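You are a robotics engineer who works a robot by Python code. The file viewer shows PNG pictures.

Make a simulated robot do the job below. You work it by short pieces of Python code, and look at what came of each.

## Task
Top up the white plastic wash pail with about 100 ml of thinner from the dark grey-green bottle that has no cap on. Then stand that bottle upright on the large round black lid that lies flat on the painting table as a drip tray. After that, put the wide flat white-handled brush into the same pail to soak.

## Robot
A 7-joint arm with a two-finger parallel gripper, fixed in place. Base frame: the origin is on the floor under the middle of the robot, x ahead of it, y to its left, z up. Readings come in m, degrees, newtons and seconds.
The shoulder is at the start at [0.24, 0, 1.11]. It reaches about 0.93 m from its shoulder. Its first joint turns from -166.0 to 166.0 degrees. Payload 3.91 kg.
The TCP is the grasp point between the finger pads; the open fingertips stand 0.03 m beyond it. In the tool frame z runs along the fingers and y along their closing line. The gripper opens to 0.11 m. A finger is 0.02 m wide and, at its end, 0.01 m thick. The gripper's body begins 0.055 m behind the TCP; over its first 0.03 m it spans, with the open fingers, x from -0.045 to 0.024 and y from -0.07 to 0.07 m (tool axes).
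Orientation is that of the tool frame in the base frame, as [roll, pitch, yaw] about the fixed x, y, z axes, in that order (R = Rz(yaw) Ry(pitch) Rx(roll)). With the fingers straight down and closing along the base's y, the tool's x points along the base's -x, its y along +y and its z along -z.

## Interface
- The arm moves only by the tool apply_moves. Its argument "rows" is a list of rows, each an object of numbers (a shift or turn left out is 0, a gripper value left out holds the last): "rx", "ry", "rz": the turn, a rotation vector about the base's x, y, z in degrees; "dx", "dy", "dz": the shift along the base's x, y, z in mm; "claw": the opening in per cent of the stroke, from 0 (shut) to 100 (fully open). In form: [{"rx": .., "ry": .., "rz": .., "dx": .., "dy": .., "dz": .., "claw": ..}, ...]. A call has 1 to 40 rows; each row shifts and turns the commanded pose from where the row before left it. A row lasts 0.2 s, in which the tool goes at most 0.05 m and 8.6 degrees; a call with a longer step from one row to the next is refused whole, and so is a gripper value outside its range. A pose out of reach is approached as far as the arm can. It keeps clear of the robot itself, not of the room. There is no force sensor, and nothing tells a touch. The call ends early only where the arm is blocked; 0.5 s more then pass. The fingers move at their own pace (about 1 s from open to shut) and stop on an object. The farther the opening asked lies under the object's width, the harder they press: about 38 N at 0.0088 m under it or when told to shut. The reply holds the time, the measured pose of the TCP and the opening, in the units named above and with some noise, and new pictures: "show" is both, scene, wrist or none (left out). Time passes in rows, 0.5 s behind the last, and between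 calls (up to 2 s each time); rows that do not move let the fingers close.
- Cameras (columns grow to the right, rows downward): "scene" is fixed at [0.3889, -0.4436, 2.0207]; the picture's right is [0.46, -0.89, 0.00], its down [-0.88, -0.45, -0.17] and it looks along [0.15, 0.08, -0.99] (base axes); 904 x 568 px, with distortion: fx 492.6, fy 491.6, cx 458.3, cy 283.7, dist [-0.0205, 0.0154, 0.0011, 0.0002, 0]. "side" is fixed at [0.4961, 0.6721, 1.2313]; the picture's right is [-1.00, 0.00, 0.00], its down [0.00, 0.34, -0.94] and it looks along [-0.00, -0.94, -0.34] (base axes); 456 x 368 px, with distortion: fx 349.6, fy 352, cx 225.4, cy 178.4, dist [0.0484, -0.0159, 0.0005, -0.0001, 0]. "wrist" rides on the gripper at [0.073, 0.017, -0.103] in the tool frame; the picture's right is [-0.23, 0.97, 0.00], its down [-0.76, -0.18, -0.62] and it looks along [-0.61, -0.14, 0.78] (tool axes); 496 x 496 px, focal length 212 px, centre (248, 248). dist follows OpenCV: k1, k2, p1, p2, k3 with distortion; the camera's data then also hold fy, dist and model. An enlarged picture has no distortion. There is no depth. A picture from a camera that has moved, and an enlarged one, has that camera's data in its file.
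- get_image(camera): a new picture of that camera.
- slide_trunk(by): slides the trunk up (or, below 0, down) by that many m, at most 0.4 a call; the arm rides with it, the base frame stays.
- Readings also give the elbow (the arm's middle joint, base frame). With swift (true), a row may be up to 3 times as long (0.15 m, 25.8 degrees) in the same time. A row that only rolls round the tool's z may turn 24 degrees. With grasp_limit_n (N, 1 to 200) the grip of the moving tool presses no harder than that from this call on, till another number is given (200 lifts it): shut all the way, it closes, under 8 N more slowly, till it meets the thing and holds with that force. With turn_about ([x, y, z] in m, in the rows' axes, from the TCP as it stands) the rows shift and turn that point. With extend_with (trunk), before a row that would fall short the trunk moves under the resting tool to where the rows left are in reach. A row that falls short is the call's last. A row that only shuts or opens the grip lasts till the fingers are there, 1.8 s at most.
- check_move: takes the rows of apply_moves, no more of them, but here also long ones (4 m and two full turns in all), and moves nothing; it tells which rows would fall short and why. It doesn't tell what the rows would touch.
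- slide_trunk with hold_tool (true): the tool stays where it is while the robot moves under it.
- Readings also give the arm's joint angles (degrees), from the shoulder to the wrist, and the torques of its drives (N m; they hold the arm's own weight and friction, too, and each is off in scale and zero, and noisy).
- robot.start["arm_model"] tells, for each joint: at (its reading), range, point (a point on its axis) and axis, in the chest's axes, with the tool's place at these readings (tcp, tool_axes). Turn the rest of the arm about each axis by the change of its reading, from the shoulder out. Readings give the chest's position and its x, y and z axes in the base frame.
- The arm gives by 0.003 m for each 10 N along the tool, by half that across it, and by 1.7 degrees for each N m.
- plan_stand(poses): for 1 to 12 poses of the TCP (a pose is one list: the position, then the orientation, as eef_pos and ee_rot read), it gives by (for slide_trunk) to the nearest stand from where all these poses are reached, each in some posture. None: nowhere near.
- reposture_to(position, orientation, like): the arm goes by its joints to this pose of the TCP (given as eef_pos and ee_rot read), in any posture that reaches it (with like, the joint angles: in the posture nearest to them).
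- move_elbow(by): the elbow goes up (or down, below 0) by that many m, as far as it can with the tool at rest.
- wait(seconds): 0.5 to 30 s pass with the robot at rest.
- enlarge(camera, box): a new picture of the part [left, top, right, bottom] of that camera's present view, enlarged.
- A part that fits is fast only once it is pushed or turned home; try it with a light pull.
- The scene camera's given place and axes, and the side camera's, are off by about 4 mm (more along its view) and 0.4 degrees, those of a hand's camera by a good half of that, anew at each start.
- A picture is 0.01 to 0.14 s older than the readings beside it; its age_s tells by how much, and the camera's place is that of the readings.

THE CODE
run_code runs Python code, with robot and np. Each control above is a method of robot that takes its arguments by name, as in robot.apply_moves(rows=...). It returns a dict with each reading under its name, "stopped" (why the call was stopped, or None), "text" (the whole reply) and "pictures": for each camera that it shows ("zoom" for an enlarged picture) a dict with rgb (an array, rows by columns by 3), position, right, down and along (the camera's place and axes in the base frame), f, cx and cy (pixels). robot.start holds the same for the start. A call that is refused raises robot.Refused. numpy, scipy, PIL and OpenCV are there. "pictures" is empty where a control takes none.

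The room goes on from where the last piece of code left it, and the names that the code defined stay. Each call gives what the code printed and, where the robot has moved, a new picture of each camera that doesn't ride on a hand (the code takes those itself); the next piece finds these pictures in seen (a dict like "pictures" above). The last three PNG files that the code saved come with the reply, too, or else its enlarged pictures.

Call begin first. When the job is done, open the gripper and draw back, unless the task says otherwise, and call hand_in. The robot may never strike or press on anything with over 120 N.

Request:
begin()

```text
The code runs in /workdir/runs/start0.
time: 0.0
eef_pos: [0.1081, -0.3927, 1.1741]
ee_rot: [180.0, 0.0, 180.0]
width: 0.11
joint angles: [50.0, 111.7, 64.2, 105.1, 61.1, 107.1, 15.5]
joint torques: [0.38, 11.85, -8.19, -2.79, -0.1, 0.05, -0.12]
elbow: [0.4273, -0.2729, 1.2581]
trunk travel left (down, up): [-0.625, 0.057]
chest position: [0.1405, 0.0002, 1.1099]
chest axes: [[1.0, 0.0, 0.0], [0.0, 1.0, 0.0], [0.0, 0.0, 1.0]]
at 0 s; pictures: scene, side
```

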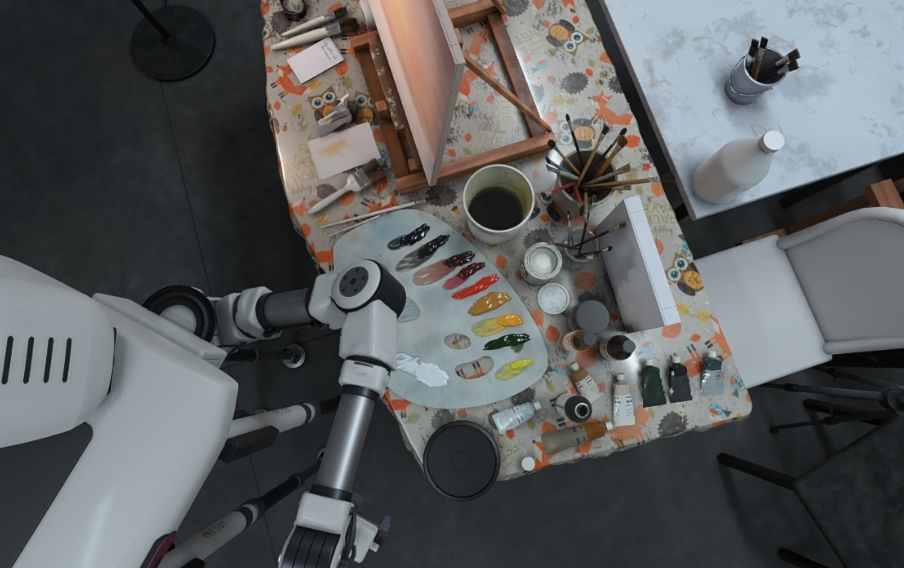

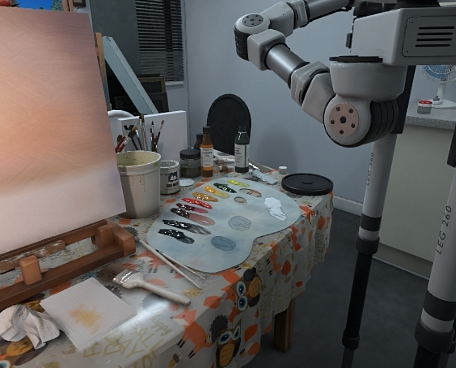

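```python
print(robot.start.keys())
print(robot.start['arm_model'])
from PIL import Image
def sv(p,name):
    Image.fromarray(p['rgb']).save(name)
def info(p):
    return {k:v for k,v in p.items() if k!='rgb'}
for k,p in robot.start['pictures'].items(): print(k,info(p))
r=robot.enlarge(camera='scene',box=[410,290,690,510]); z1=r['pictures']['zoom']; print(info(z1), z1['rgb'].shape); sv(z1,'a.png')
r=robot.enlarge(camera='scene',box=[280,100,560,300]); z2=r['pictures']['zoom']; sv(z2,'b.png')
r=robot.enlarge(camera='side',box=[100,100,340,250]); z3=r['pictures']['zoom']; sv(z3,'c.png')
```

```text
dict_keys(['stopped', 'text', 'time', 'eef_pos', 'ee_rot', 'width', 'joint angles', 'joint torques', 'elbow', 'trunk travel left (down, up)', 'chest position', 'chest axes', 'pictures', 'arm_model'])
{'at': [50.03, 111.7, 64.23, 105.08, 61.07, 107.06, 15.46], 'range': [[-164.0, 164.0], [-66.0, 124.0], [-147.0, 147.0], [2.0, 147.0], [-164.0, 164.0], [-115.0, 115.0], [-172.0, 172.0]], 'point': [[0.1, 0.0, 0.1], [0.1, 0.0, 0.0], [0.1645, -0.0769, 0.0399], [0.2869, -0.2724, 0.1474], [0.1938, -0.3301, 0.1975], [-0.0318, -0.3924, 0.2694], [-0.0318, -0.3924, 0.1994]], 'axis': [[0.0, 0.0, -1.0], [-0.7664, -0.6424, 0.0], [0.5968, -0.7121, 0.3698], [-0.1192, -0.5345, -0.8367], [-0.9214, -0.2544, 0.2938], [0.266, -0.964, -0.0003], [-0.0005, 0.0001, -1.0]], 'slides': [False, False, False, False, False, False, False], 'tcp': [-0.0319, -0.3924, 0.0644], 'tool_axes': [[-1.0, 0.0006, 0.0005], [0.0006, 1.0, 0.0001], [-0.0005, 0.0001, -1.0]]}
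scene {'position': array([ 0.3889, -0.4436,  2.0207]), 'right': array([ 0.4578, -0.889 ,  0.    ]), 'down': array([-0.8758, -0.451 , -0.1721]), 'along': array([ 0.153 ,  0.0788, -0.9851]), 'f': 492.6, 'cx': 458.3, 'cy': 283.7, 'fy': 491.6, 'dist': array([-0.0205,  0.0154,  0.0011,  0.0002,  0.    ]), 'model': 'radial', 'age_s': 0.043}
wrist {'position': array([ 0.0346, -0.3761,  1.2778]), 'right': array([2.272e-01, 9.738e-01, 8.000e-04]), 'down': array([ 0.762 , -0.1783,  0.6226]), 'along': array([ 0.6064, -0.1409, -0.7826]), 'f': 211.7, 'cx': 248.0, 'cy': 248.0, 'age_s': 0.021}
side {'position': array([0.4961, 0.6721, 1.2313]), 'right': array([-1.    ,  0.0013,  0.    ]), 'down': array([ 4.000e-04,  3.431e-01, -9.393e-01]), 'along': array([-0.0012, -0.9393, -0.3431]), 'f': 349.6, 'cx': 225.4, 'cy': 178.4, 'fy': 352.0, 'dist': array([ 0.0484, -0.0159,  0.0005, -0.0001,  0.    ]), 'model': 'radial', 'age_s': 0.017}
{'position': array([ 0.3889, -0.4436,  2.0207]), 'right': array([ 0.4578, -0.889 ,  0.    ]), 'down': array([-0.8758, -0.451 , -0.1721]), 'along': array([ 0.153 ,  0.0788, -0.9851]), 'f': 1269.4, 'cx': 214.4, 'cy': -16.1, 'age_s': 0.043} (571, 904, 3)
at 0 s; pictures: a.png, b.png, c.png
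```

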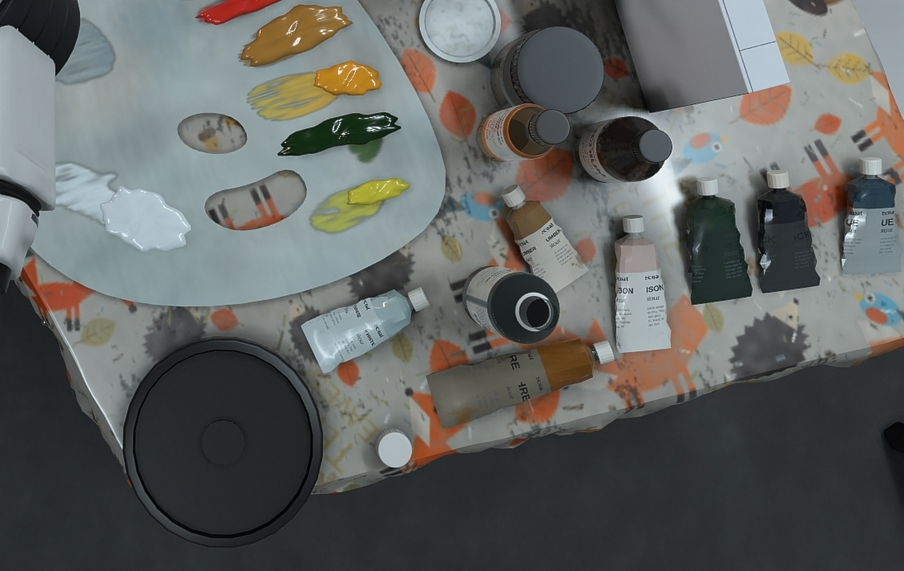

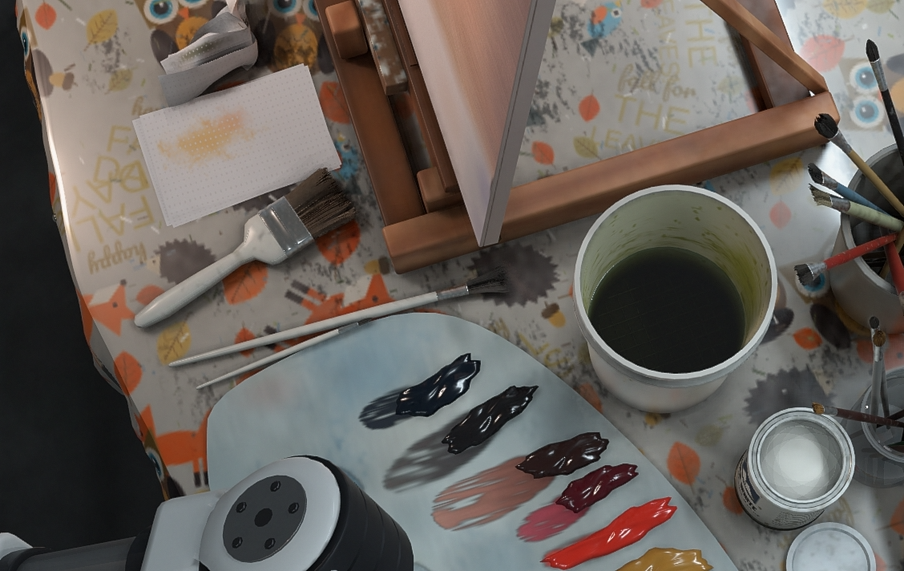

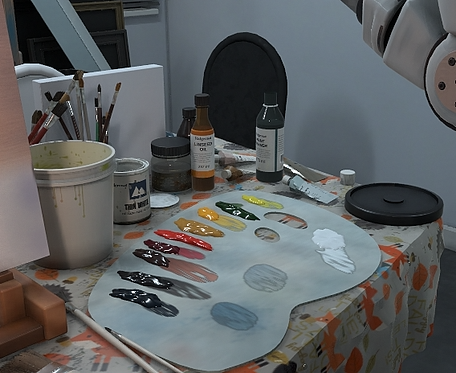

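```python
import cv2
from scipy.spatial.transform import Rotation as Rot
def ray(p,u,v):
    if 'dist' in p:
        K=np.array([[p['f'],0,p['cx']],[0,p.get('fy',p['f']),p['cy']],[0,0,1]])
        x,y=cv2.undistortPoints(np.array([[[u,v]]],float),K,np.array(p['dist'],float))[0,0]
    else:
        x=(u-p['cx'])/p['f']; y=(v-p['cy'])/p.get('fy',p['f'])
    d=np.array(p['along'])+x*np.array(p['right'])+y*np.array(p['down'])
    return np.array(p['position'],float), d/np.linalg.norm(d)
def onz(p,u,v,z):
    o,d=ray(p,u,v); return o+d*(z-o[2])/d[2]
def proj(p,X):
    X=np.atleast_2d(X)-np.array(p['position'])
    c=np.stack([X@p['right'],X@p['down'],X@p['along']],1)
    if 'dist' in p:
        K=np.array([[p['f'],0,p['cx']],[0,p.get('fy',p['f']),p['cy']],[0,0,1]])
        return cv2.projectPoints(c,np.zeros(3),np.zeros(3),K,np.array(p['dist'],float))[0][:,0]
    return np.stack([p['cx']+p['f']*c[:,0]/c[:,2],p['cy']+p.get('fy',p['f'])*c[:,1]/c[:,2]],1)
def tri(*obs):
    A=np.zeros((3,3));b=np.zeros(3);rs=[]
    for p,u,v in obs:
        o,d=ray(p,u,v);M=np.eye(3)-np.outer(d,d);A+=M;b+=M@o;rs.append((o,M))
    X=np.linalg.solve(A,b)
    return X,[round(float(np.linalg.norm(M@(X-o))),4) for o,M in rs]
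def zoom(cam,box,name=None):
    p=robot.enlarge(camera=cam,box=box)['pictures']['zoom']
    if name: sv(p,name)
    return p
np.set_printoptions(precision=4,suppress=True)
z4=zoom('side',[205,115,285,185],'a.png'); print(info(z4),z4['rgb'].shape)
z5=zoom('scene',[500,350,650,460],'b.png'); print(info(z5))
z6=zoom('side',[100,135,200,225],'c.png'); print(info(z6))
```

```text
{'position': array([0.4961, 0.6721, 1.2313]), 'right': array([-1.    ,  0.0013,  0.    ]), 'down': array([ 0.0004,  0.3431, -0.9393]), 'along': array([-0.0012, -0.9393, -0.3431]), 'f': 1874.5, 'cx': 123.1, 'cy': 337.1, 'age_s': 0.017} (373, 456, 3)
{'position': array([ 0.3889, -0.4436,  2.0207]), 'right': array([ 0.4578, -0.889 ,  0.    ]), 'down': array([-0.8758, -0.451 , -0.1721]), 'along': array([ 0.153 ,  0.0788, -0.9851]), 'f': 2538.9, 'cx': -151.2, 'cy': -342.4, 'age_s': 0.043}
{'position': array([0.4961, 0.6721, 1.2313]), 'right': array([-1.    ,  0.0013,  0.    ]), 'down': array([ 0.0004,  0.3431, -0.9393]), 'along': array([-0.0012, -0.9393, -0.3431]), 'f': 1457.8, 'cx': 540.8, 'cy': 179.7, 'age_s': 0.017}
at 0 s; pictures: a.png, b.png, c.png
```

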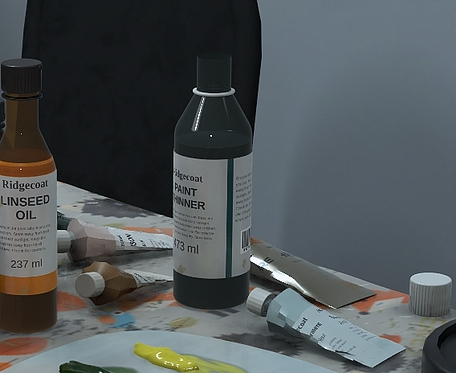

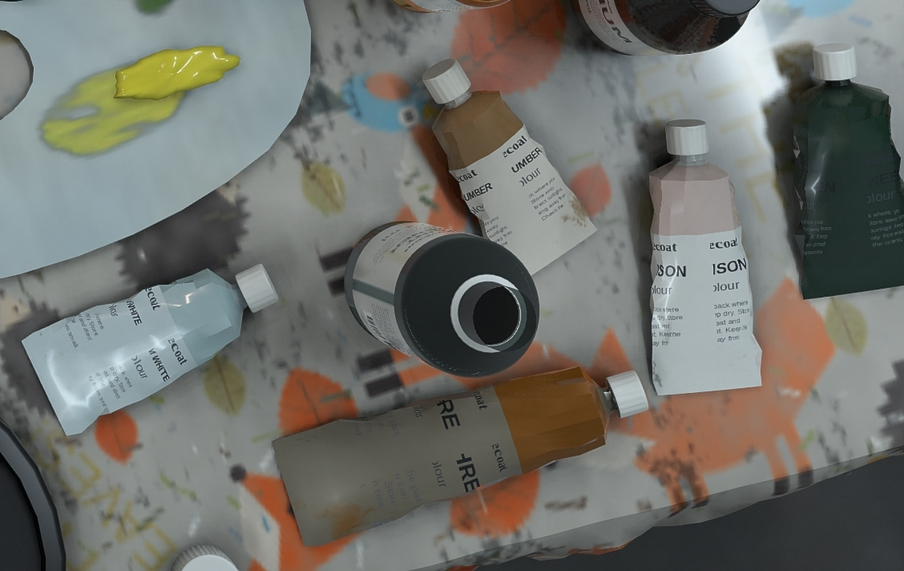

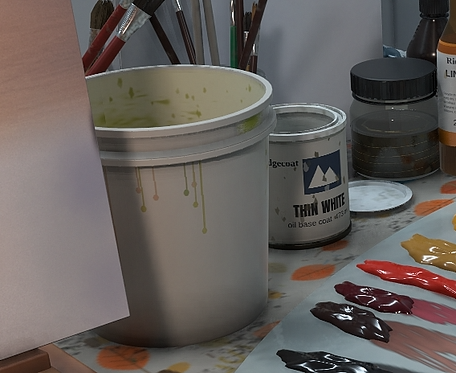

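```python
print('mouth',tri((z4,214,56),(z5,497,315)))
print('collar',tri((z4,213.5,91),(z5,490,313)))
print('cap top',tri((z4,431,279),(z1,394,450)))
print('lid knob',tri((z3,394,200),(z1,222,442)))
print('linseed top',tri((z4,21,62),(z1,551,127)))
print('paint can top',tri((z6,303,112),(z2,802,459)))
print('pail top',tri((z6,160,99),(z2,676,282)))
print('yellow blob',tri((z4,140,347),(z5,238,62)))
```

```text
mouth (array([ 0.43  , -0.7195,  0.9475]), [0.0038, 0.0038])
collar (array([ 0.4302, -0.7235,  0.92  ]), [0.0042, 0.0042])
cap top (array([ 0.262 , -0.6948,  0.7793]), [0.004, 0.004])
lid knob (array([ 0.1934, -0.5496,  0.7693]), [0.0039, 0.0039])
linseed top (array([ 0.5716, -0.664 ,  0.9548]), [0.0037, 0.0037])
paint can top (array([ 0.7039, -0.5076,  0.8635]), [0.0081, 0.0081])
pail top (array([ 0.7776, -0.348 ,  0.923 ]), [0.005, 0.005])
yellow blob (array([ 0.4877, -0.6046,  0.7579]), [0.0055, 0.0055])
at 0 s; pictures: none, as the robot has not moved
```

```python
w0=robot.get_image(camera='wrist')['pictures']['wrist']; sv(w0,'a.png')
sc=robot.start['pictures']['scene']; sd=robot.start['pictures']['side']
print('canvas bottom corner',tri((sc,430,183),(sd,125,211)))
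print('canvas top corner',tri((sc,457,63),(sd,99,11)))
for n,(u,v) in dict(handle_end=(310,211),brushtip=(378,168),lid=(461,459),pail=(497,215)).items(): print(n,onz(sc,u,v,0.76))
z7=zoom('scene',[440,90,700,330],'b.png')
z8=zoom('side',[90,230,230,340],'c.png')
```

```text
canvas bottom corner (array([ 0.765 , -0.1673,  0.8357]), [0.0058, 0.0058])
canvas top corner (array([ 0.7979, -0.2294,  1.3185]), [0.0128, 0.0128])
handle_end [0.5791 0.1004 0.76  ]
brushtip [ 0.7691 -0.0025  0.76  ]
lid [ 0.1996 -0.5485  0.76  ]
pail [ 0.7975 -0.3492  0.76  ]
at 0 s; pictures: a.png, b.png, c.png
```

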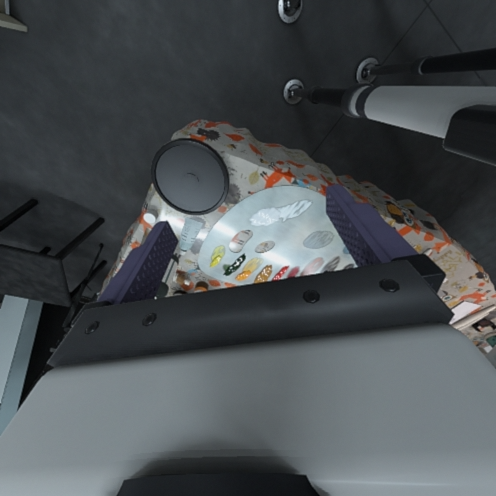

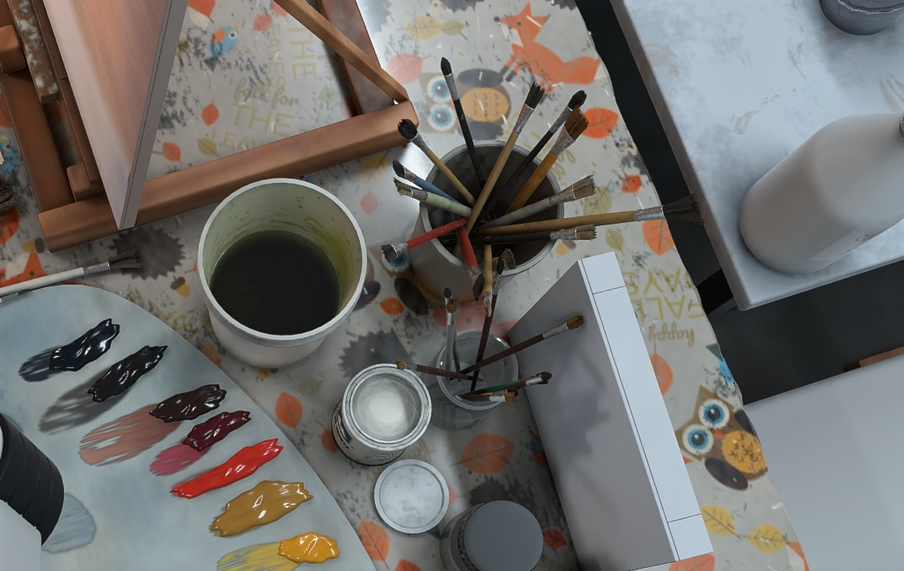

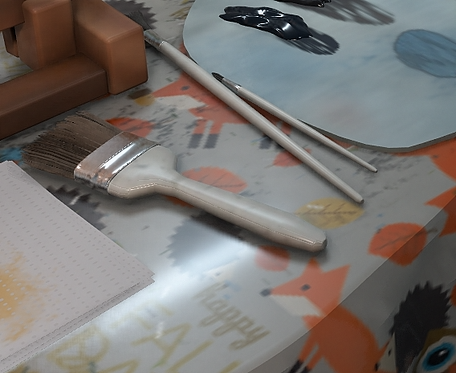

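```python
z9=zoom('scene',[255,0,405,100],'a.png')
z10=zoom('scene',[290,135,420,235],'b.png')
z11=zoom('scene',[440,150,560,255],'c.png')
```

```text
at 0 s; pictures: a.png, b.png, c.png
```

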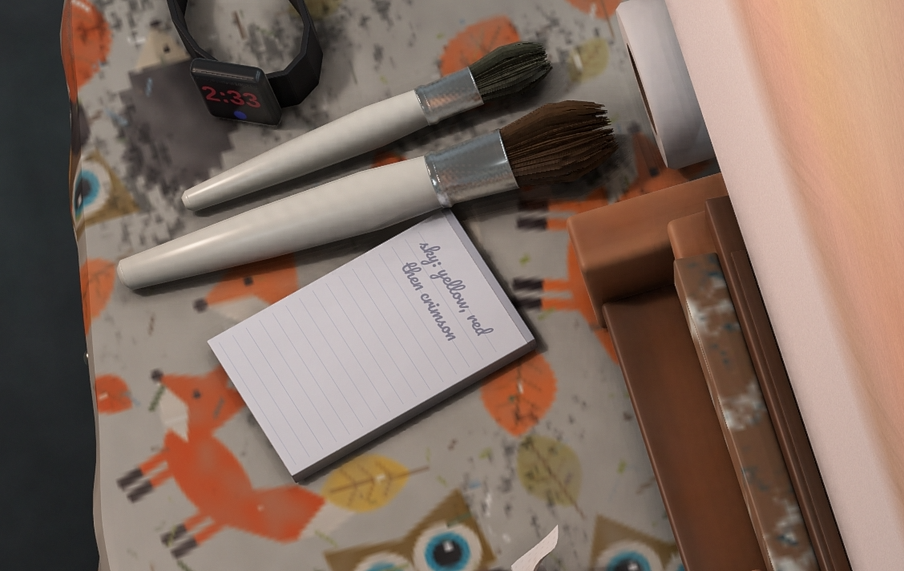

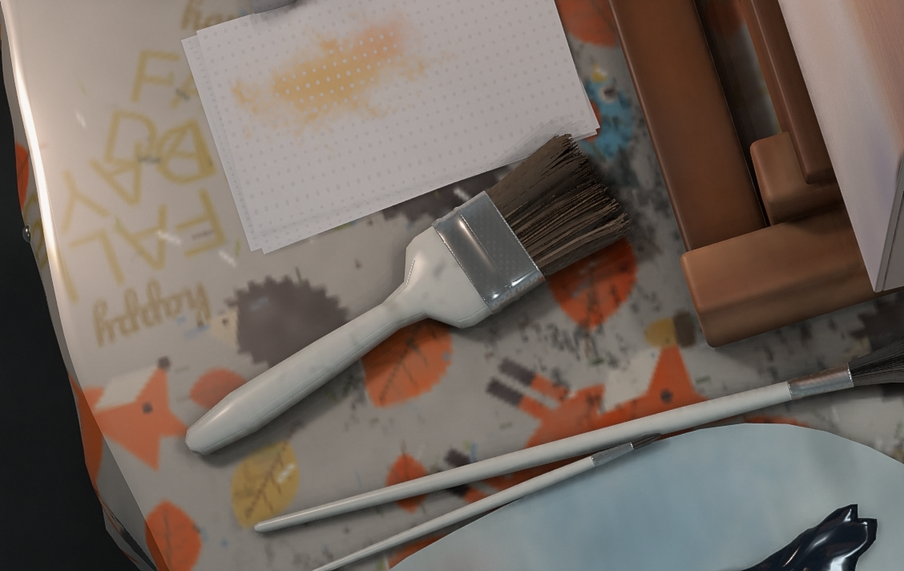

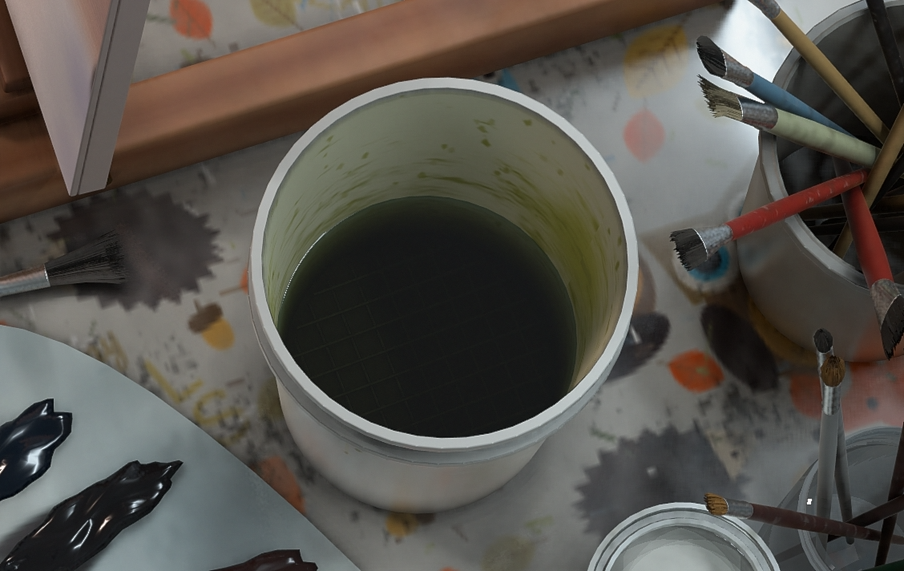

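```python
AM=robot.start['arm_model']
Q0=np.array(AM['at']);AX=np.array(AM['axis']);AX/=np.linalg.norm(AX,axis=1)[:,None];PT=np.array(AM['point']);RNG=np.array(AM['range'])
T0=np.eye(4);T0[:3,:3]=np.array(AM['tool_axes']).T;T0[:3,3]=AM['tcp']
def fk(q,chest):
    T=np.eye(4);pts=[]
    for i in range(7):
        pts.append(T[:3,:3]@PT[i]+T[:3,3]+chest)
        R=Rot.from_rotvec(AX[i]*np.radians(q[i]-Q0[i])).as_matrix()
        A=np.eye(4);A[:3,:3]=R;A[:3,3]=PT[i]-R@PT[i];T=T@A
    T=T@T0;T[:3,3]+=chest
    return T,np.array(pts)
from scipy.optimize import least_squares
def ik(p,R,q0,chest,w=0.002):
    def f(q):
        T,_=fk(q,chest)
        return np.r_[(T[:3,3]-p)*100,Rot.from_matrix(T[:3,:3]@R.T).as_rotvec()*30,(q-q0)*w]
    s=least_squares(f,np.clip(q0,RNG[:,0]+.1,RNG[:,1]-.1),bounds=(RNG[:,0],RNG[:,1]))
    return s.x,np.linalg.norm(f(s.x)[:6])
def ori(h,a,roll=0):
    h,a=np.radians([h,a])
    z=np.array([np.cos(h)*np.cos(a),np.sin(h)*np.cos(a),-np.sin(a)]);x=np.array([np.cos(h)*np.sin(a),np.sin(h)*np.sin(a),np.cos(a)])
    return np.stack([x,np.cross(z,x),z],1)@Rot.from_euler('z',roll,degrees=True).as_matrix()
def eul(R): return Rot.from_matrix(R).as_euler('xyz',degrees=True)
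def mat(e): return Rot.from_euler('xyz',e,degrees=True).as_matrix()
class S: pass
st=S(); st.p=np.array(robot.start['eef_pos']); st.R=mat(robot.start['ee_rot']); st.r=robot.start
def rows_to(p0,R0,p1,R1,step=0.03,ang=6,n=None):
    rv=Rot.from_matrix(R1@R0.T).as_rotvec(degrees=True);d=(np.array(p1)-p0)
    if n is None: n=max(1,int(np.ceil(max(np.linalg.norm(d)/step,np.linalg.norm(rv)/ang))))
    return [dict(dx=float(d[0]*1000/n),dy=float(d[1]*1000/n),dz=float(d[2]*1000/n),rx=float(rv[0]/n),ry=float(rv[1]/n),rz=float(rv[2]/n)) for _ in range(n)]
def rep(r):
    print('t',r['time'],'pos',r['eef_pos'],'rot',r['ee_rot'],'w',r['width'],'q',r['joint angles'],'elb',r['elbow'],'chest',r['chest position'][2],'stop',r['stopped'])
def sync(r):
    st.p=np.array(r['eef_pos']);st.R=mat(r['ee_rot']);st.r=r
def go(p,R=None,step=0.03,ang=6,quiet=False,**kw):
    R=st.R if R is None else R;p=np.array(p,float)
    rows=rows_to(st.p,st.R,p,R,step,ang)
    for i in range(0,len(rows),40):
        r=robot.apply_moves(rows=rows[i:i+40],**kw);st.r=r
        if r['stopped']:
            print(r['text']);sync(r);raise RuntimeError('stopped')
    st.p=p;st.R=R
    e=np.array(r['eef_pos'])-p;ea=Rot.from_matrix(mat(r['ee_rot'])@R.T).as_rotvec(degrees=True)
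    if not quiet: rep(r);print('  err mm',np.round(e*1000,1),'deg',np.round(ea,2))
    if np.linalg.norm(e)>0.012 or np.linalg.norm(ea)>4: print(r['text']);raise RuntimeError('off')
    return r
def chk(*poses):
    rows=[];p,R=st.p,st.R
    for p1,R1 in poses:
        rows+=rows_to(p,R,np.array(p1),R1,n=1);p,R=np.array(p1),R1
    print(robot.check_move(rows=rows)['text'])
ch=np.array(robot.start['chest position'])
B=np.array([0.43,-0.722,0.76])
for h in (-45,-60,-75,-90):
  for a in (10,25,40):
    R=ori(h,a);p=B+[0,0,0.09]
    q,e=ik(p,R,Q0,ch);T,pts=fk(q,ch)
    print(h,a,np.round(q),round(e,3),'elbow',pts[3],'wrist',pts[5])
```

```text
-45 10 [  56.   91.  129.   72.  164.   74. -125.] 0.003 elbow [ 0.419  -0.314   1.0932] wrist [ 0.2872 -0.5793  0.8856]
-45 25 [  47.   80.  104.   74.  164.   72. -100.] 0.002 elbow [ 0.456  -0.2819  1.0402] wrist [ 0.2986 -0.5906  0.9366]
-45 40 [ 47.  76.  90.  70. 153.  74. -82.] 0.002 elbow [ 0.4541 -0.2777  1.0203] wrist [ 0.3189 -0.611   0.9818]
-60 10 [  60.  102.  147.   79.  164.   61. -141.] 1.267 elbow [ 0.4036 -0.3193  1.1565] wrist [ 0.3209 -0.5533  0.8933]
-60 25 [  41.   86.  112.   80.  164.   57. -101.] 0.005 elbow [ 0.4874 -0.2616  1.0729] wrist [ 0.3371 -0.5611  0.9366]
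-60 40 [ 41.  69.  83.  76. 156.  65. -65.] 0.002 elbow [ 0.4743 -0.2458  0.9847] wrist [ 0.3514 -0.586   0.9818]
-75 10 [118.  45. -71.  82. 164.  33.  59.] 0.013 elbow [ 0.1481 -0.2483  0.8638] wrist [ 0.3778 -0.527   0.8855]
-75 25 [ 36.  87. 111.  82. 164.  40. -92.] 0.952 elbow [ 0.5124 -0.2361  1.0768] wrist [ 0.3827 -0.547   0.945 ]
-75 40 [ 37.  64.  76.  78. 150.  57. -43.] 0.002 elbow [ 0.4821 -0.2215  0.9572] wrist [ 0.3893 -0.5703  0.9818]
-90 10 [ 43.  33.  40.  80. 146.  26.  12.] 0.003 elbow [ 0.3844 -0.1667  0.8231] wrist [ 0.43   -0.5201  0.8856]
-90 25 [ 35.  46.  59.  81. 149.  40.  -9.] 0.002 elbow [ 0.4457 -0.1805  0.873 ] wrist [ 0.43   -0.5362  0.9366]
-90 40 [ 34.  63.  75.  76. 135.  49. -20.] 0.002 elbow [ 0.4927 -0.2095  0.9573] wrist [ 0.43   -0.565   0.9818]
at 0 s; pictures: none, as the robot has not moved
```

```python
rng=np.random.default_rng(0)
def sols(p,R,ch,n=30):
    out=[]
    for i in range(n):
        q0=rng.uniform(RNG[:,0],RNG[:,1])*0.8
        q,e=ik(p,R,q0,ch)
        if e<0.05: out.append(q)
    return out
for h,a in ((-60,15),(-75,15)):
    print(h,a)
    for q in sorted(sols(B+[0,0,0.09],ori(h,a),ch,25),key=lambda q:-fk(q,ch)[1][3][2])[:12]:
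        print(np.round(q),fk(q,ch)[1][3])
chk(([0.3,-0.55,1.1],ori(-135,70)),([0.34,-0.57,1.0],ori(-60,30)))
```

```text
-60 15
[  57.  103.  145.   80.  164.   57. -139.] [ 0.4164 -0.3117  1.1609]
[ 40.  80. 110.  80.   1. -61.  74.] [ 0.4881 -0.2529  1.0357]
[ 121.   80. -109.   80.  -19.  -22.  -72.] [ 0.0865 -0.3182  1.0338]
[ 122.   78. -107.   80.  164.   21.  103.] [ 0.0845 -0.3144  1.0229]
[ 38.  72. 101.  80.   6. -60.  83.] [ 0.4875 -0.2373  0.994 ]
[ 38.  71. 100.  80.   7. -60.  85.] [ 0.4867 -0.2354  0.9885]
[-143.  -66.  -86.   80.   10.  -59.   91.] [ 0.4804 -0.2263  0.9615]
[ -56.  -66.   86.   80.    2.  -20. -111.] [ 0.0857 -0.2911  0.9614]
[ 37.  65.  92.  80.  11. -59.  92.] [ 0.4788 -0.2247  0.9566]
[  38.   56.   81.   80. -164.   57.  -77.] [ 0.4564 -0.2113  0.9111]
[ 38.  54.  79.  80.  17. -56. 104.] [ 0.4523 -0.2097  0.9051]
[  39.   51.   75.   80. -162.   56.  -72.] [ 0.4417 -0.2064  0.8915]
-75 15
[  98.  104. -147.   83.   -5.  -46.  -31.] [ 0.2095 -0.3551  1.1702]
[ 48. 101. 139.  83.   5. -46.  39.] [ 0.4637 -0.2815  1.1511]
[ 114.   87. -118.   83.   -8.  -43.  -64.] [ 0.1229 -0.34    1.0734]
[ 117.   81. -111.   83.   -8.  -42.  -74.] [ 0.1104 -0.3299  1.0391]
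[-149.  -66.  -85.   83.    9.  -41.   97.] [ 0.5049 -0.1967  0.961 ]
[-60. -66.  85.  83.  -8. -40. -97.] [ 0.1057 -0.3006  0.9609]
[ 31.  56.  84.  83.   8. -39. 112.] [ 0.4821 -0.1842  0.9138]
[ 31.  56.  83.  83.   8. -39. 112.] [ 0.4814 -0.184   0.9126]
[ 31.  53.  79.  83.   8. -39. 117.] [ 0.4713 -0.181   0.8983]
[-139.  -38. -126.   83.    6.  -37.  144.] [ 0.4024 -0.1756  0.8383]
[ 43.  36.  50.  83.   5. -37. 147.] [ 0.3927 -0.1761  0.8331]
[ 53.  31.  33.  83.   4. -36. 160.] [ 0.3535 -0.1802  0.8174]
every row is in reach
at 0 s; pictures: scene, side
```

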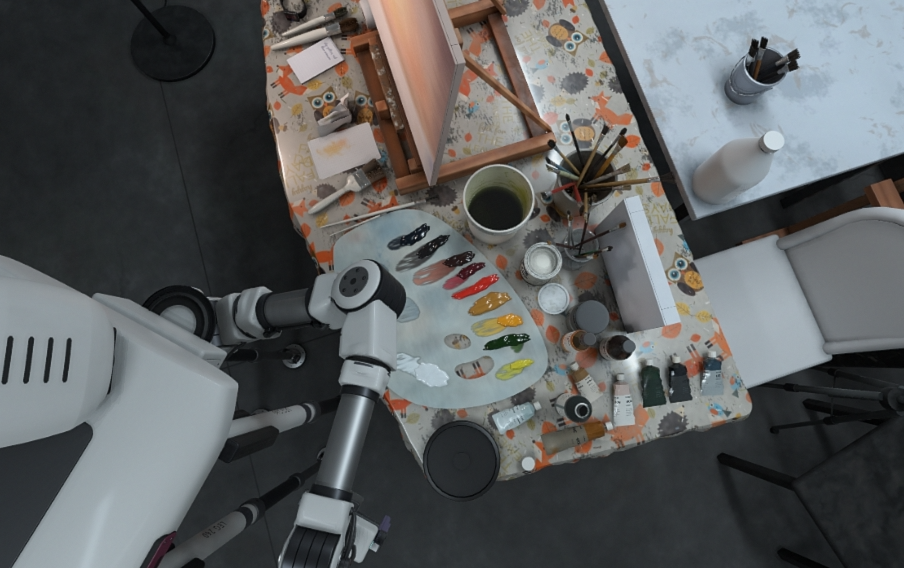

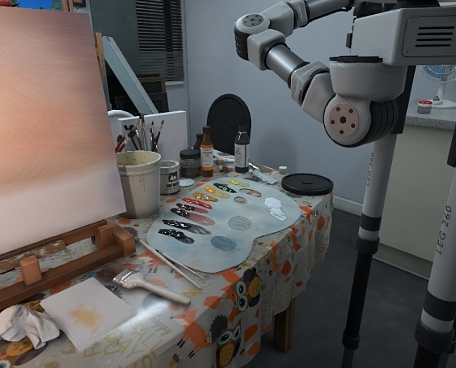

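```python
PAIL=np.array([0.78,-0.348,0.92])
def tiltR(hp,th): # tilt toward heading hp
    ax=np.array([-np.sin(np.radians(hp)),np.cos(np.radians(hp)),0])
    return Rot.from_rotvec(ax*np.radians(th)).as_matrix()
def simpath(poses,q,ch,n=5):
    p0,R0=poses[0];q,e=ik(p0,R0,np.array(q,float),ch);print(np.round(q),round(e,2),fk(q,ch)[1][3])
    for p1,R1 in poses[1:]:
        rv=Rot.from_matrix(R1@R0.T).as_rotvec()
        for s in np.linspace(0,1,n+1)[1:]:
            q,e=ik(p0+(p1-p0)*s,Rot.from_rotvec(rv*s).as_matrix()@R0,q,ch)
        pts=fk(q,ch)[1];print(np.round(q),round(e,2),'elb',pts[3],'wr',pts[5]);p0,R0=p1,R1
a=12
for hg in (-70,):
  hp=33;Rp=ori(hp-90,a)
  poses=[(B+[0,0,0.1],ori(hg,a)),(B+[0,0,0.27],ori(hg,a)),(np.array([0.56,-0.5,1.0]),Rp),(np.array([0.68,-0.41,0.96]),tiltR(hp,60)@Rp),(np.array([0.67,-0.42,0.97]),tiltR(hp,90)@Rp),(np.array([0.56,-0.5,1.0]),Rp),(np.array([0.2,-0.55,0.95]),ori(-90,a)),(np.array([0.2,-0.55,0.87]),ori(-90,a))]
  for q in ([48,101,139,83,5,-46,39],[98,104,-147,83,-5,-46,-31],[114,87,-118,83,-8,-43,-64],[114,87,-118,83,164,43,116]):
    print('---');simpath(poses,q,ch)
for n,(u,v) in dict(b1=(400,365),b2=(388,250),b3=(448,295)).items():
    print(n,[onz(z7,u,v,z) for z in (0.95,1.0)])
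```

```text
---
[ 49. 101. 139.  83.   1. -53.  41.] 0.0 [ 0.4561 -0.2875  1.1502]
[ 46. 121. 134.  93. -15. -45.  47.] 0.0 elb [ 0.4452 -0.247   1.2769] wr [ 0.3614 -0.5336  1.0726]
[ 11. 124. 126. 124.  -2. -61.  44.] 0.0 elb [ 0.5393 -0.0873  1.2941] wr [ 0.4508 -0.3318  1.0426]
[-25.  89. 109. 116.  31. -26.   4.] 0.0 elb [0.5802 0.1228 1.0896] wr [ 0.6017 -0.2217  0.9813]
[-28.  73. 101. 115.  28. -21.  -8.] 0.0 elb [0.5598 0.13   1.0001] wr [ 0.5965 -0.2286  0.97  ]
[  9. 122. 123. 124.  -2. -61.  47.] 0.0 elb [ 0.549  -0.0786  1.2816] wr [ 0.4508 -0.3318  1.0426]
[ 43. 109. 122. 129.   2. -74.  55.] 0.0 elb [ 0.4747 -0.2571  1.2091] wr [ 0.2    -0.3495  0.9926]
[ 46.  99. 130. 123.  12. -76.  53.] 0.0 elb [ 0.4687 -0.2784  1.1442] wr [ 0.2    -0.3495  0.9126]
---
[ 101.  104. -146.   83.  -15.  -45.  -27.] 0.0 [ 0.1935 -0.3538  1.1678]
[ 105.  124. -139.   93.   -3.  -36.  -32.] 0.0 elb [ 0.1792 -0.3081  1.289 ] wr [ 0.3614 -0.5336  1.0726]
[ 104.  124. -126.  124.    1.  -60.  -44.] 0.0 elb [ 0.1908 -0.3078  1.293 ] wr [ 0.4507 -0.3319  1.0426]
[  66.  121. -141.  116.   24.  -87.  -95.] 0.0 elb [ 0.3936 -0.2857  1.2702] wr [ 0.6017 -0.2218  0.9813]
[  62.  122. -147.  115.   23.  -91. -120.] 0.0 elb [ 0.4094 -0.2729  1.2765] wr [ 0.5965 -0.2286  0.97  ]
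[ 110.  117. -118.  124.    2.  -60.  -54.] 0.0 elb [ 0.1586 -0.3206  1.2556] wr [ 0.4507 -0.3319  1.0426]
[ 143.  118. -130.  129.  -10.  -65.  -43.] 0.0 elb [-0.0079 -0.2174  1.2576] wr [ 0.2    -0.3495  0.9926]
[ 140.  106. -137.  123.  -18.  -69.  -43.] 0.0 elb [-0.0141 -0.2456  1.1851] wr [ 0.2    -0.3495  0.9126]
---
[ 117.   86. -117.   83.  -17.  -39.  -61.] 0.0 [ 0.1087 -0.334   1.0674]
[ 119.  107. -114.   93.    6.  -36.  -67.] 0.0 elb [ 0.101  -0.3199  1.2045] wr [ 0.3614 -0.5336  1.0726]
[ 114.  107. -111.  124.    2.  -61.  -66.] 0.0 elb [ 0.1262 -0.3303  1.2024] wr [ 0.4507 -0.3319  1.0426]
[  75.  112. -129.  116.   16.  -91. -107.] 0.0 elb [ 0.3542 -0.3234  1.2248] wr [ 0.6017 -0.2218  0.9813]
[  69.  118. -139.  115.   18.  -94. -127.] 0.0 elb [ 0.3826 -0.3002  1.2528] wr [ 0.5965 -0.2286  0.97  ]
[ 115.  105. -110.  124.    2.  -61.  -68.] 0.0 elb [ 0.121  -0.3314  1.1912] wr [ 0.4507 -0.3318  1.0426]
[ 153.  106. -120.  129.  -10.  -62.  -59.] 0.0 elb [-0.057  -0.1892  1.1904] wr [ 0.2    -0.3495  0.9926]
[ 150.   96. -128.  123.  -20.  -65.  -58.] 0.0 elb [-0.0564 -0.2061  1.1237] wr [ 0.2    -0.3495  0.9126]
---
[ 116.   86. -117.   83.  163.   39.  119.] 0.0 [ 0.109  -0.3342  1.068 ]
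[ 104.  124. -144.   91.  164.   35.  162.] 2.54 elb [ 0.1835 -0.3098  1.2874] wr [ 0.3405 -0.5444  1.0612]
[ 105.  124. -133.  123.  164.   59.  148.] 4.58 elb [ 0.184  -0.3077  1.2912] wr [ 0.4149 -0.351   1.0162]
[  9.  17.  25. 116. 135.  53. -34.] 0.0 elb [ 0.3704 -0.0362  0.7742] wr [ 0.6017 -0.2217  0.9813]
[ 13.  15.  22. 115. 130.  48. -58.] 0.0 elb [ 0.3598 -0.041   0.7709] wr [ 0.5965 -0.2286  0.97  ]
[   0.  107.  105.  124.  164.   61. -105.] 3.64 elb [ 0.5867 -0.0365  1.208 ] wr [ 0.4469 -0.344   1.0788]
[  58.  124.  131.  128.  164.   74. -137.] 4.34 elb [ 0.385  -0.2769  1.2921] wr [ 0.1629 -0.3568  1.018 ]
[  73.  120.  147.  123.  164.   78. -149.] 5.71 elb [ 0.3192 -0.3181  1.2628] wr [ 0.1488 -0.3568  0.946 ]
b1 [array([ 0.7301, -0.4955,  0.95  ]), array([ 0.7141, -0.493 ,  1.    ])]
b2 [array([ 0.8282, -0.4359,  0.95  ]), array([ 0.8077, -0.4363,  1.    ])]
b3 [array([ 0.8137, -0.5067,  0.95  ]), array([ 0.7938, -0.5037,  1.    ])]
at 0 s; pictures: none, as the robot has not moved
```

```python
p=np.array([0.30,-0.58,1.15]);R=ori(-70,25)
q,e=ik(p,R,np.array([110,107,-120,100,0,-45,-60.]),ch);print(np.round(q),e,fk(q,ch)[1])
try:
    r=robot.reposture_to(position=p.tolist(),orientation=eul(R).tolist(),like=q.tolist());rep(r);st.p=p;st.R=R;st.r=r;print(r['text'])
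except robot.Refused as ex: print('refused',ex)
```

```text
[ 155.  124.  -89.  119.   55.  -30. -104.] 0.0027190243538501467 [[ 0.2405  0.0002  1.2099]
 [ 0.2405  0.0002  1.1099]
 [ 0.1592 -0.0374  1.1703]
 [-0.0154 -0.1568  1.3118]
 [ 0.0545 -0.2542  1.2996]
 [ 0.2364 -0.4054  1.2366]
 [ 0.2581 -0.465   1.207 ]]
refused it found no way there; nothing moved
at 0 s; pictures: scene, side
```

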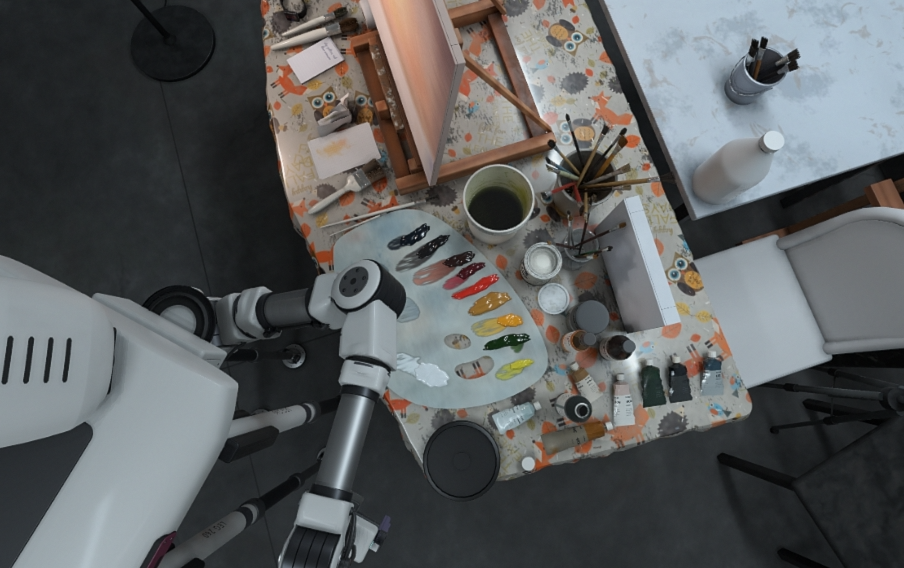

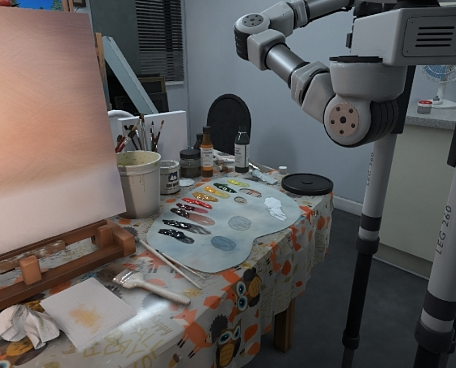

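```python
def jpath(qa,qb,ch):
    pa=fk(qa,ch)[0][:3,3];pb=fk(qb,ch)[0][:3,3]
    for s in np.linspace(0,1,7):
        T,pts=fk(qa+(qb-qa)*s,ch);print('  ',T[:3,3],'dev',round(np.linalg.norm(T[:3,3]-(pa+(pb-pa)*s)),3),'elb',pts[3])
p1=np.array([0.2,-0.88,1.18]);R1=ori(-90,10)
qa,e=ik(p1,R1,np.array([75,100,60,35,0,-20,60.]),ch);print(np.round(qa),e)
jpath(Q0,qa,ch)
qb,e=ik(p1,R1,np.array([110,100,-100,35,0,-20,-70.]),ch);print(np.round(qb),e)
qc,e=ik(p1,R1,np.array([90,80,0,35,90,-20,90.]),ch);print(np.round(qc),e)
jpath(qa,qb,ch)
for u,v in ((860,480),(720,457)): print(onz(sc,u,v,0.45),onz(sc,u,v,0))
```

```text
[ 69.  99.  88.  47. -37. -32. 122.] 0.0020402579962730937
   [ 0.1086 -0.3922  1.1743] dev 0.0 elb [ 0.4274 -0.2722  1.2573]
   [ 0.0137 -0.4139  1.1985] dev 0.127 elb [ 0.4146 -0.2878  1.2426]
   [-0.0499 -0.4763  1.2624] dev 0.222 elb [ 0.4004 -0.3022  1.2276]
   [-0.0571 -0.5871  1.3231] dev 0.262 elb [ 0.385  -0.3152  1.2123]
   [-0.0032 -0.7203  1.3369] dev 0.235 elb [ 0.3684 -0.3269  1.1967]
   [ 0.0937 -0.8308  1.2845] dev 0.143 elb [ 0.3508 -0.3369  1.181 ]
   [ 0.2  -0.88  1.18] dev 0.0 elb [ 0.3325 -0.3453  1.1651]
[ 114.  112. -119.   47.   54.  -17. -107.] 0.004396810536140067
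[ 91.  75.   6.  47.   2. -43. 172.] 0.0024964992259073307
   [ 0.2  -0.88  1.18] dev 0.0 elb [ 0.3325 -0.3453  1.1651]
   [ 0.1259 -0.8195  1.4356] dev 0.273 elb [ 0.2923 -0.3468  1.1979]
   [ 0.1912 -0.736   1.6114] dev 0.455 elb [ 0.2631 -0.3427  1.2229]
   [ 0.3277 -0.7042  1.6507] dev 0.518 elb [ 0.2394 -0.3388  1.2362]
   [ 0.4256 -0.7501  1.5524] dev 0.454 elb [ 0.2129 -0.337   1.238 ]
   [ 0.3919 -0.8352  1.3684] dev 0.273 elb [ 0.1766 -0.3341  1.2324]
   [ 0.2  -0.88  1.18] dev 0.0 elb [ 0.1286 -0.3236  1.2261]
[ 0.6534 -1.6811  0.45  ] [ 0.7291 -2.0356  0.    ]
[ 0.5203 -1.2774  0.45  ] [ 0.558  -1.5163  0.    ]
at 0 s; pictures: none, as the robot has not moved
```

```python
p=np.array([0.33,-0.62,1.10]);R=ori(-70,25)
q,e=ik(p,R,np.array([45,115,110,105,-10,-45,50.]),ch);print(np.round(q),e)
jpath(Q0,q,ch)
try:
    r=robot.reposture_to(position=p.tolist(),orientation=eul(R).tolist(),like=q.tolist());rep(r);st.p=p;st.R=R;st.r=r;print(r['text'])
    w1=robot.get_image(camera='wrist')['pictures']['wrist'];sv(w1,'a.png')
except robot.Refused as ex: print('refused',ex)
```

```text
[ 30. 124. 101. 114. -46. -59.  78.] 0.0008873249045316226
   [ 0.1086 -0.3922  1.1743] dev 0.0 elb [ 0.4274 -0.2722  1.2573]
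   [ 0.0309 -0.3739  1.1652] dev 0.128 elb [ 0.4389 -0.2591  1.2658]
   [-0.0252 -0.3928  1.1919] dev 0.225 elb [ 0.4496 -0.2451  1.274 ]
   [-0.0329 -0.4663  1.2218] dev 0.269 elb [ 0.4596 -0.2305  1.282 ]
   [ 0.0309 -0.5676  1.2187] dev 0.245 elb [ 0.4688 -0.215   1.2899]
   [ 0.1644 -0.6368  1.1704] dev 0.151 elb [ 0.477  -0.1989  1.2978]
   [ 0.33 -0.62  1.1 ] dev 0.0 elb [ 0.4842 -0.1821  1.3055]
t 4.3 pos [0.3314, -0.6196, 1.0994] rot [179.6, -65.0, -69.9] w 0.11 q [29.4, 121.5, 99.5, 113.9, -44.7, -60.2, 80.3] elb [0.492, -0.1818, 1.2944] chest 1.1105 stop None
time: 4.3
eef_pos: [0.3314, -0.6196, 1.0994]
ee_rot: [179.6, -65.0, -69.9]
width: 0.11
joint angles: [29.4, 121.5, 99.5, 113.9, -44.7, -60.2, 80.3]
joint torques: [0.58, 12.8, -8.68, -3.64, 0.92, -0.01, -0.09]
elbow: [0.492, -0.1818, 1.2944]
trunk travel left (down, up): [-0.625, 0.057]
chest position: [0.1401, 0.0004, 1.1105]
chest axes: [[1.0, 0.0, -0.0003], [0.0, 1.0, 0.0], [0.0003, 0.0, 1.0]]
at 4 s; pictures: scene, side, a.png
```

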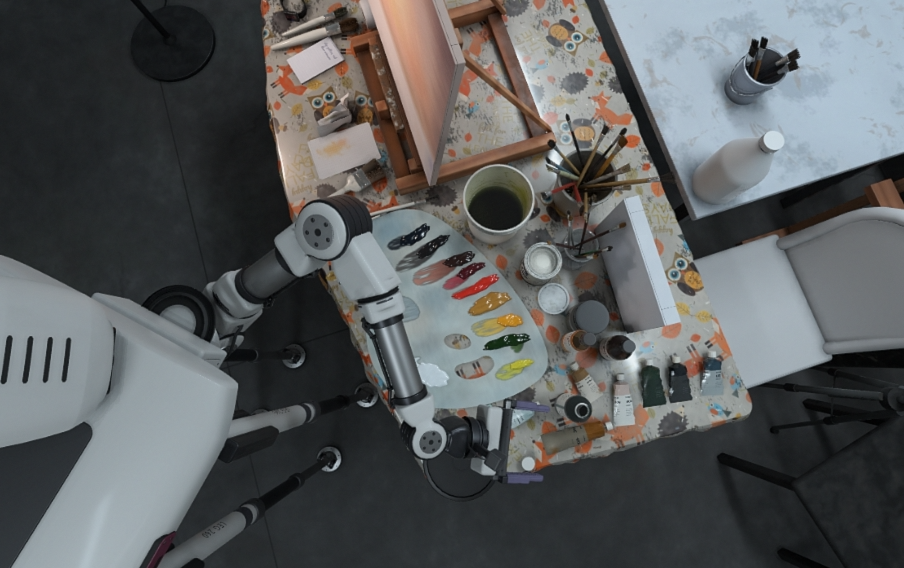

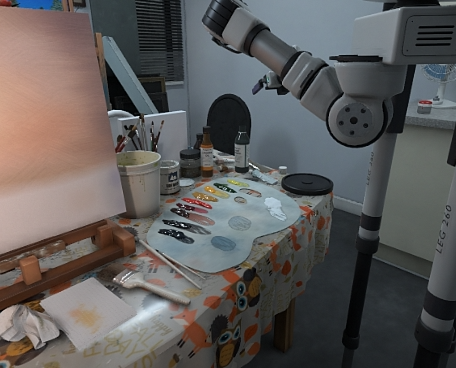

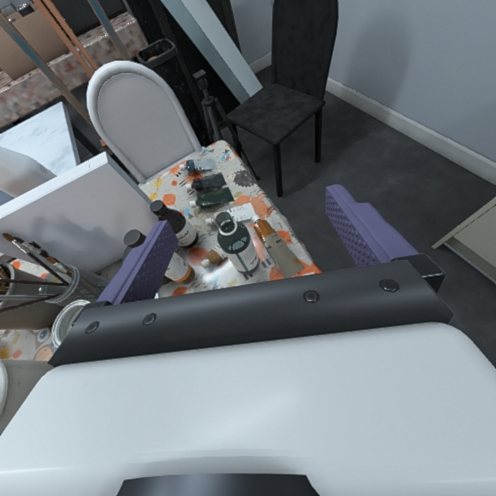

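```python
w1z=zoom('wrist',[185,195,285,295],'a.png');print(info(w1z))
HG=-68
dirg=np.array([np.cos(np.radians(HG)),np.sin(np.radians(HG)),0])
p=B-0.12*dirg;p[2]=0.90
chk((p,ori(HG,12)))
go(p,ori(HG,12))
w2=robot.get_image(camera='wrist')['pictures']['wrist'];sv(w2,'b.png')
c=proj(w2,B+[0,0,0.1])[0];print(c)
w2z=zoom('wrist',[int(c[0]-110),int(c[1]-130),int(c[0]+110),int(c[1]+90)],'c.png');print(info(w2z))
```

```text
{'position': array([ 0.2929, -0.5685,  1.209 ]), 'right': array([-0.9499, -0.2368, -0.2043]), 'down': array([-0.131 ,  0.8944, -0.4278]), 'along': array([ 0.2841, -0.3796, -0.8805]), 'f': 1049.9, 'cx': 312.5, 'cy': 262.9, 'age_s': 0.044}
every row is in reach
t 6.2 pos [0.3856, -0.609, 0.8999] rot [-178.9, -78.1, -69.0] w 0.11 q [27.2, 89.4, 115.4, 112.0, 5.7, -70.5, 69.6] elb [0.5458, -0.1921, 1.0933] chest 1.1087 stop None
  err mm [ 0.6  1.7 -0.1] deg [-0.01 -0.25  0.08]
[250.4398 181.4362]
{'position': array([ 0.3364, -0.5384,  0.992 ]), 'right': array([-0.9197, -0.3219, -0.2248]), 'down': array([-0.1225,  0.7793, -0.6147]), 'along': array([ 0.373 , -0.5378, -0.7561]), 'f': 477.2, 'cx': 243.5, 'cy': 444.1, 'age_s': 0.033}
at 6 s; pictures: scene, side, a.png, b.png, c.png
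```

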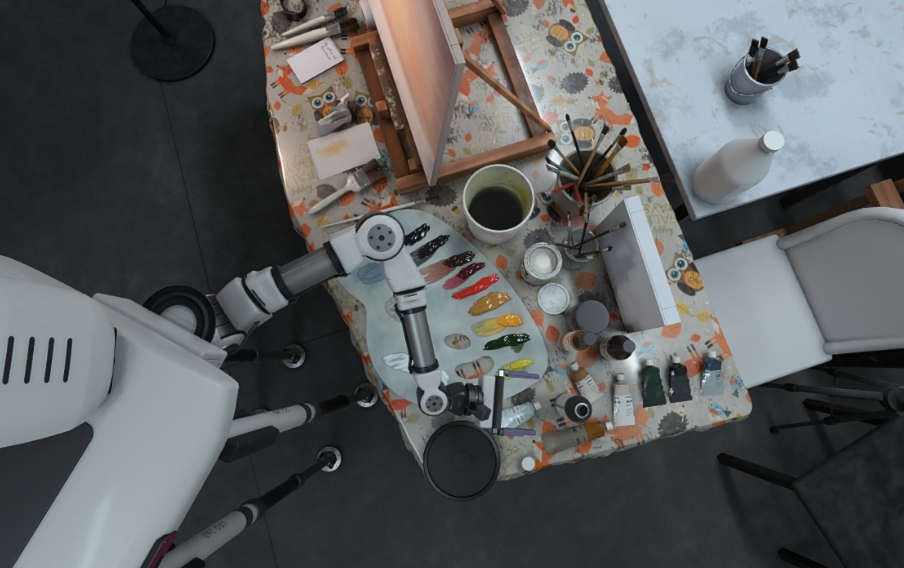

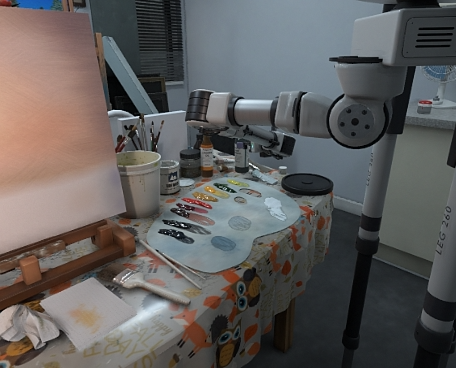

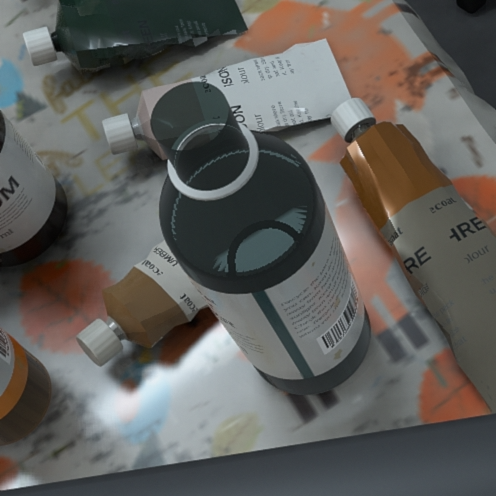

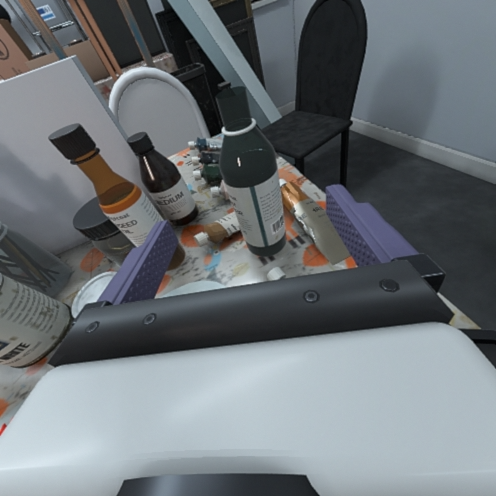

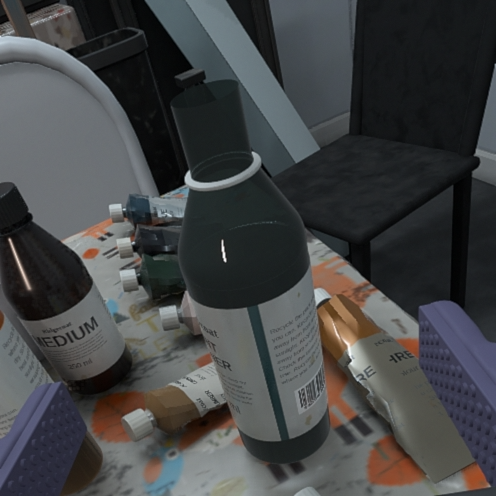

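```python
print('mouth',tri((w1z,192,115),(w2z,205,94)), tri((w1z,192,115),(w2z,205,94),(z4,214,56),(z5,497,315)))
print('collar',tri((w1z,212,162),(w2z,223,171)),tri((w1z,212,162),(w2z,223,171),(z4,213.5,91)),tri((w1z,212,162),(w2z,223,171),(z5,490,313)))
print('umber cap',tri((w1z,100,343),(w2z,138,424)),tri((w1z,100,343),(w2z,138,424),(z4,88,285),(z5,446,80)))
def bright(p,g=0.5,s=2,box=None):
    im=(255*(p['rgb']/255.)**g).astype(np.uint8)
    if box: im=im[box[1]:box[3],box[0]:box[2]]
    return cv2.resize(im,None,fx=s,fy=s,interpolation=cv2.INTER_CUBIC)
Image.fromarray(bright(w2z)).save('a.png');Image.fromarray(bright(z4,s=3,box=(120,30,310,330))).save('b.png');Image.fromarray(bright(w1z)).save('c.png')
```

```text
mouth (array([ 0.431 , -0.7291,  0.9415]), [0.0001, 0.0001]) (array([ 0.4291, -0.7234,  0.9451]), [0.0031, 0.0024, 0.0034, 0.0056])
collar (array([ 0.4311, -0.7274,  0.9152]), [0.0007, 0.0007]) (array([ 0.4278, -0.7237,  0.9189]), [0.0022, 0.0022, 0.002]) (array([ 0.4324, -0.7268,  0.9148]), [0.0007, 0.002, 0.0027])
umber cap (array([ 0.5277, -0.7018,  0.769 ]), [0.0007, 0.0007]) (array([ 0.5253, -0.6985,  0.7734]), [0.0016, 0.0018, 0.0039, 0.0056])
at 6 s; pictures: a.png, b.png, c.png
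```

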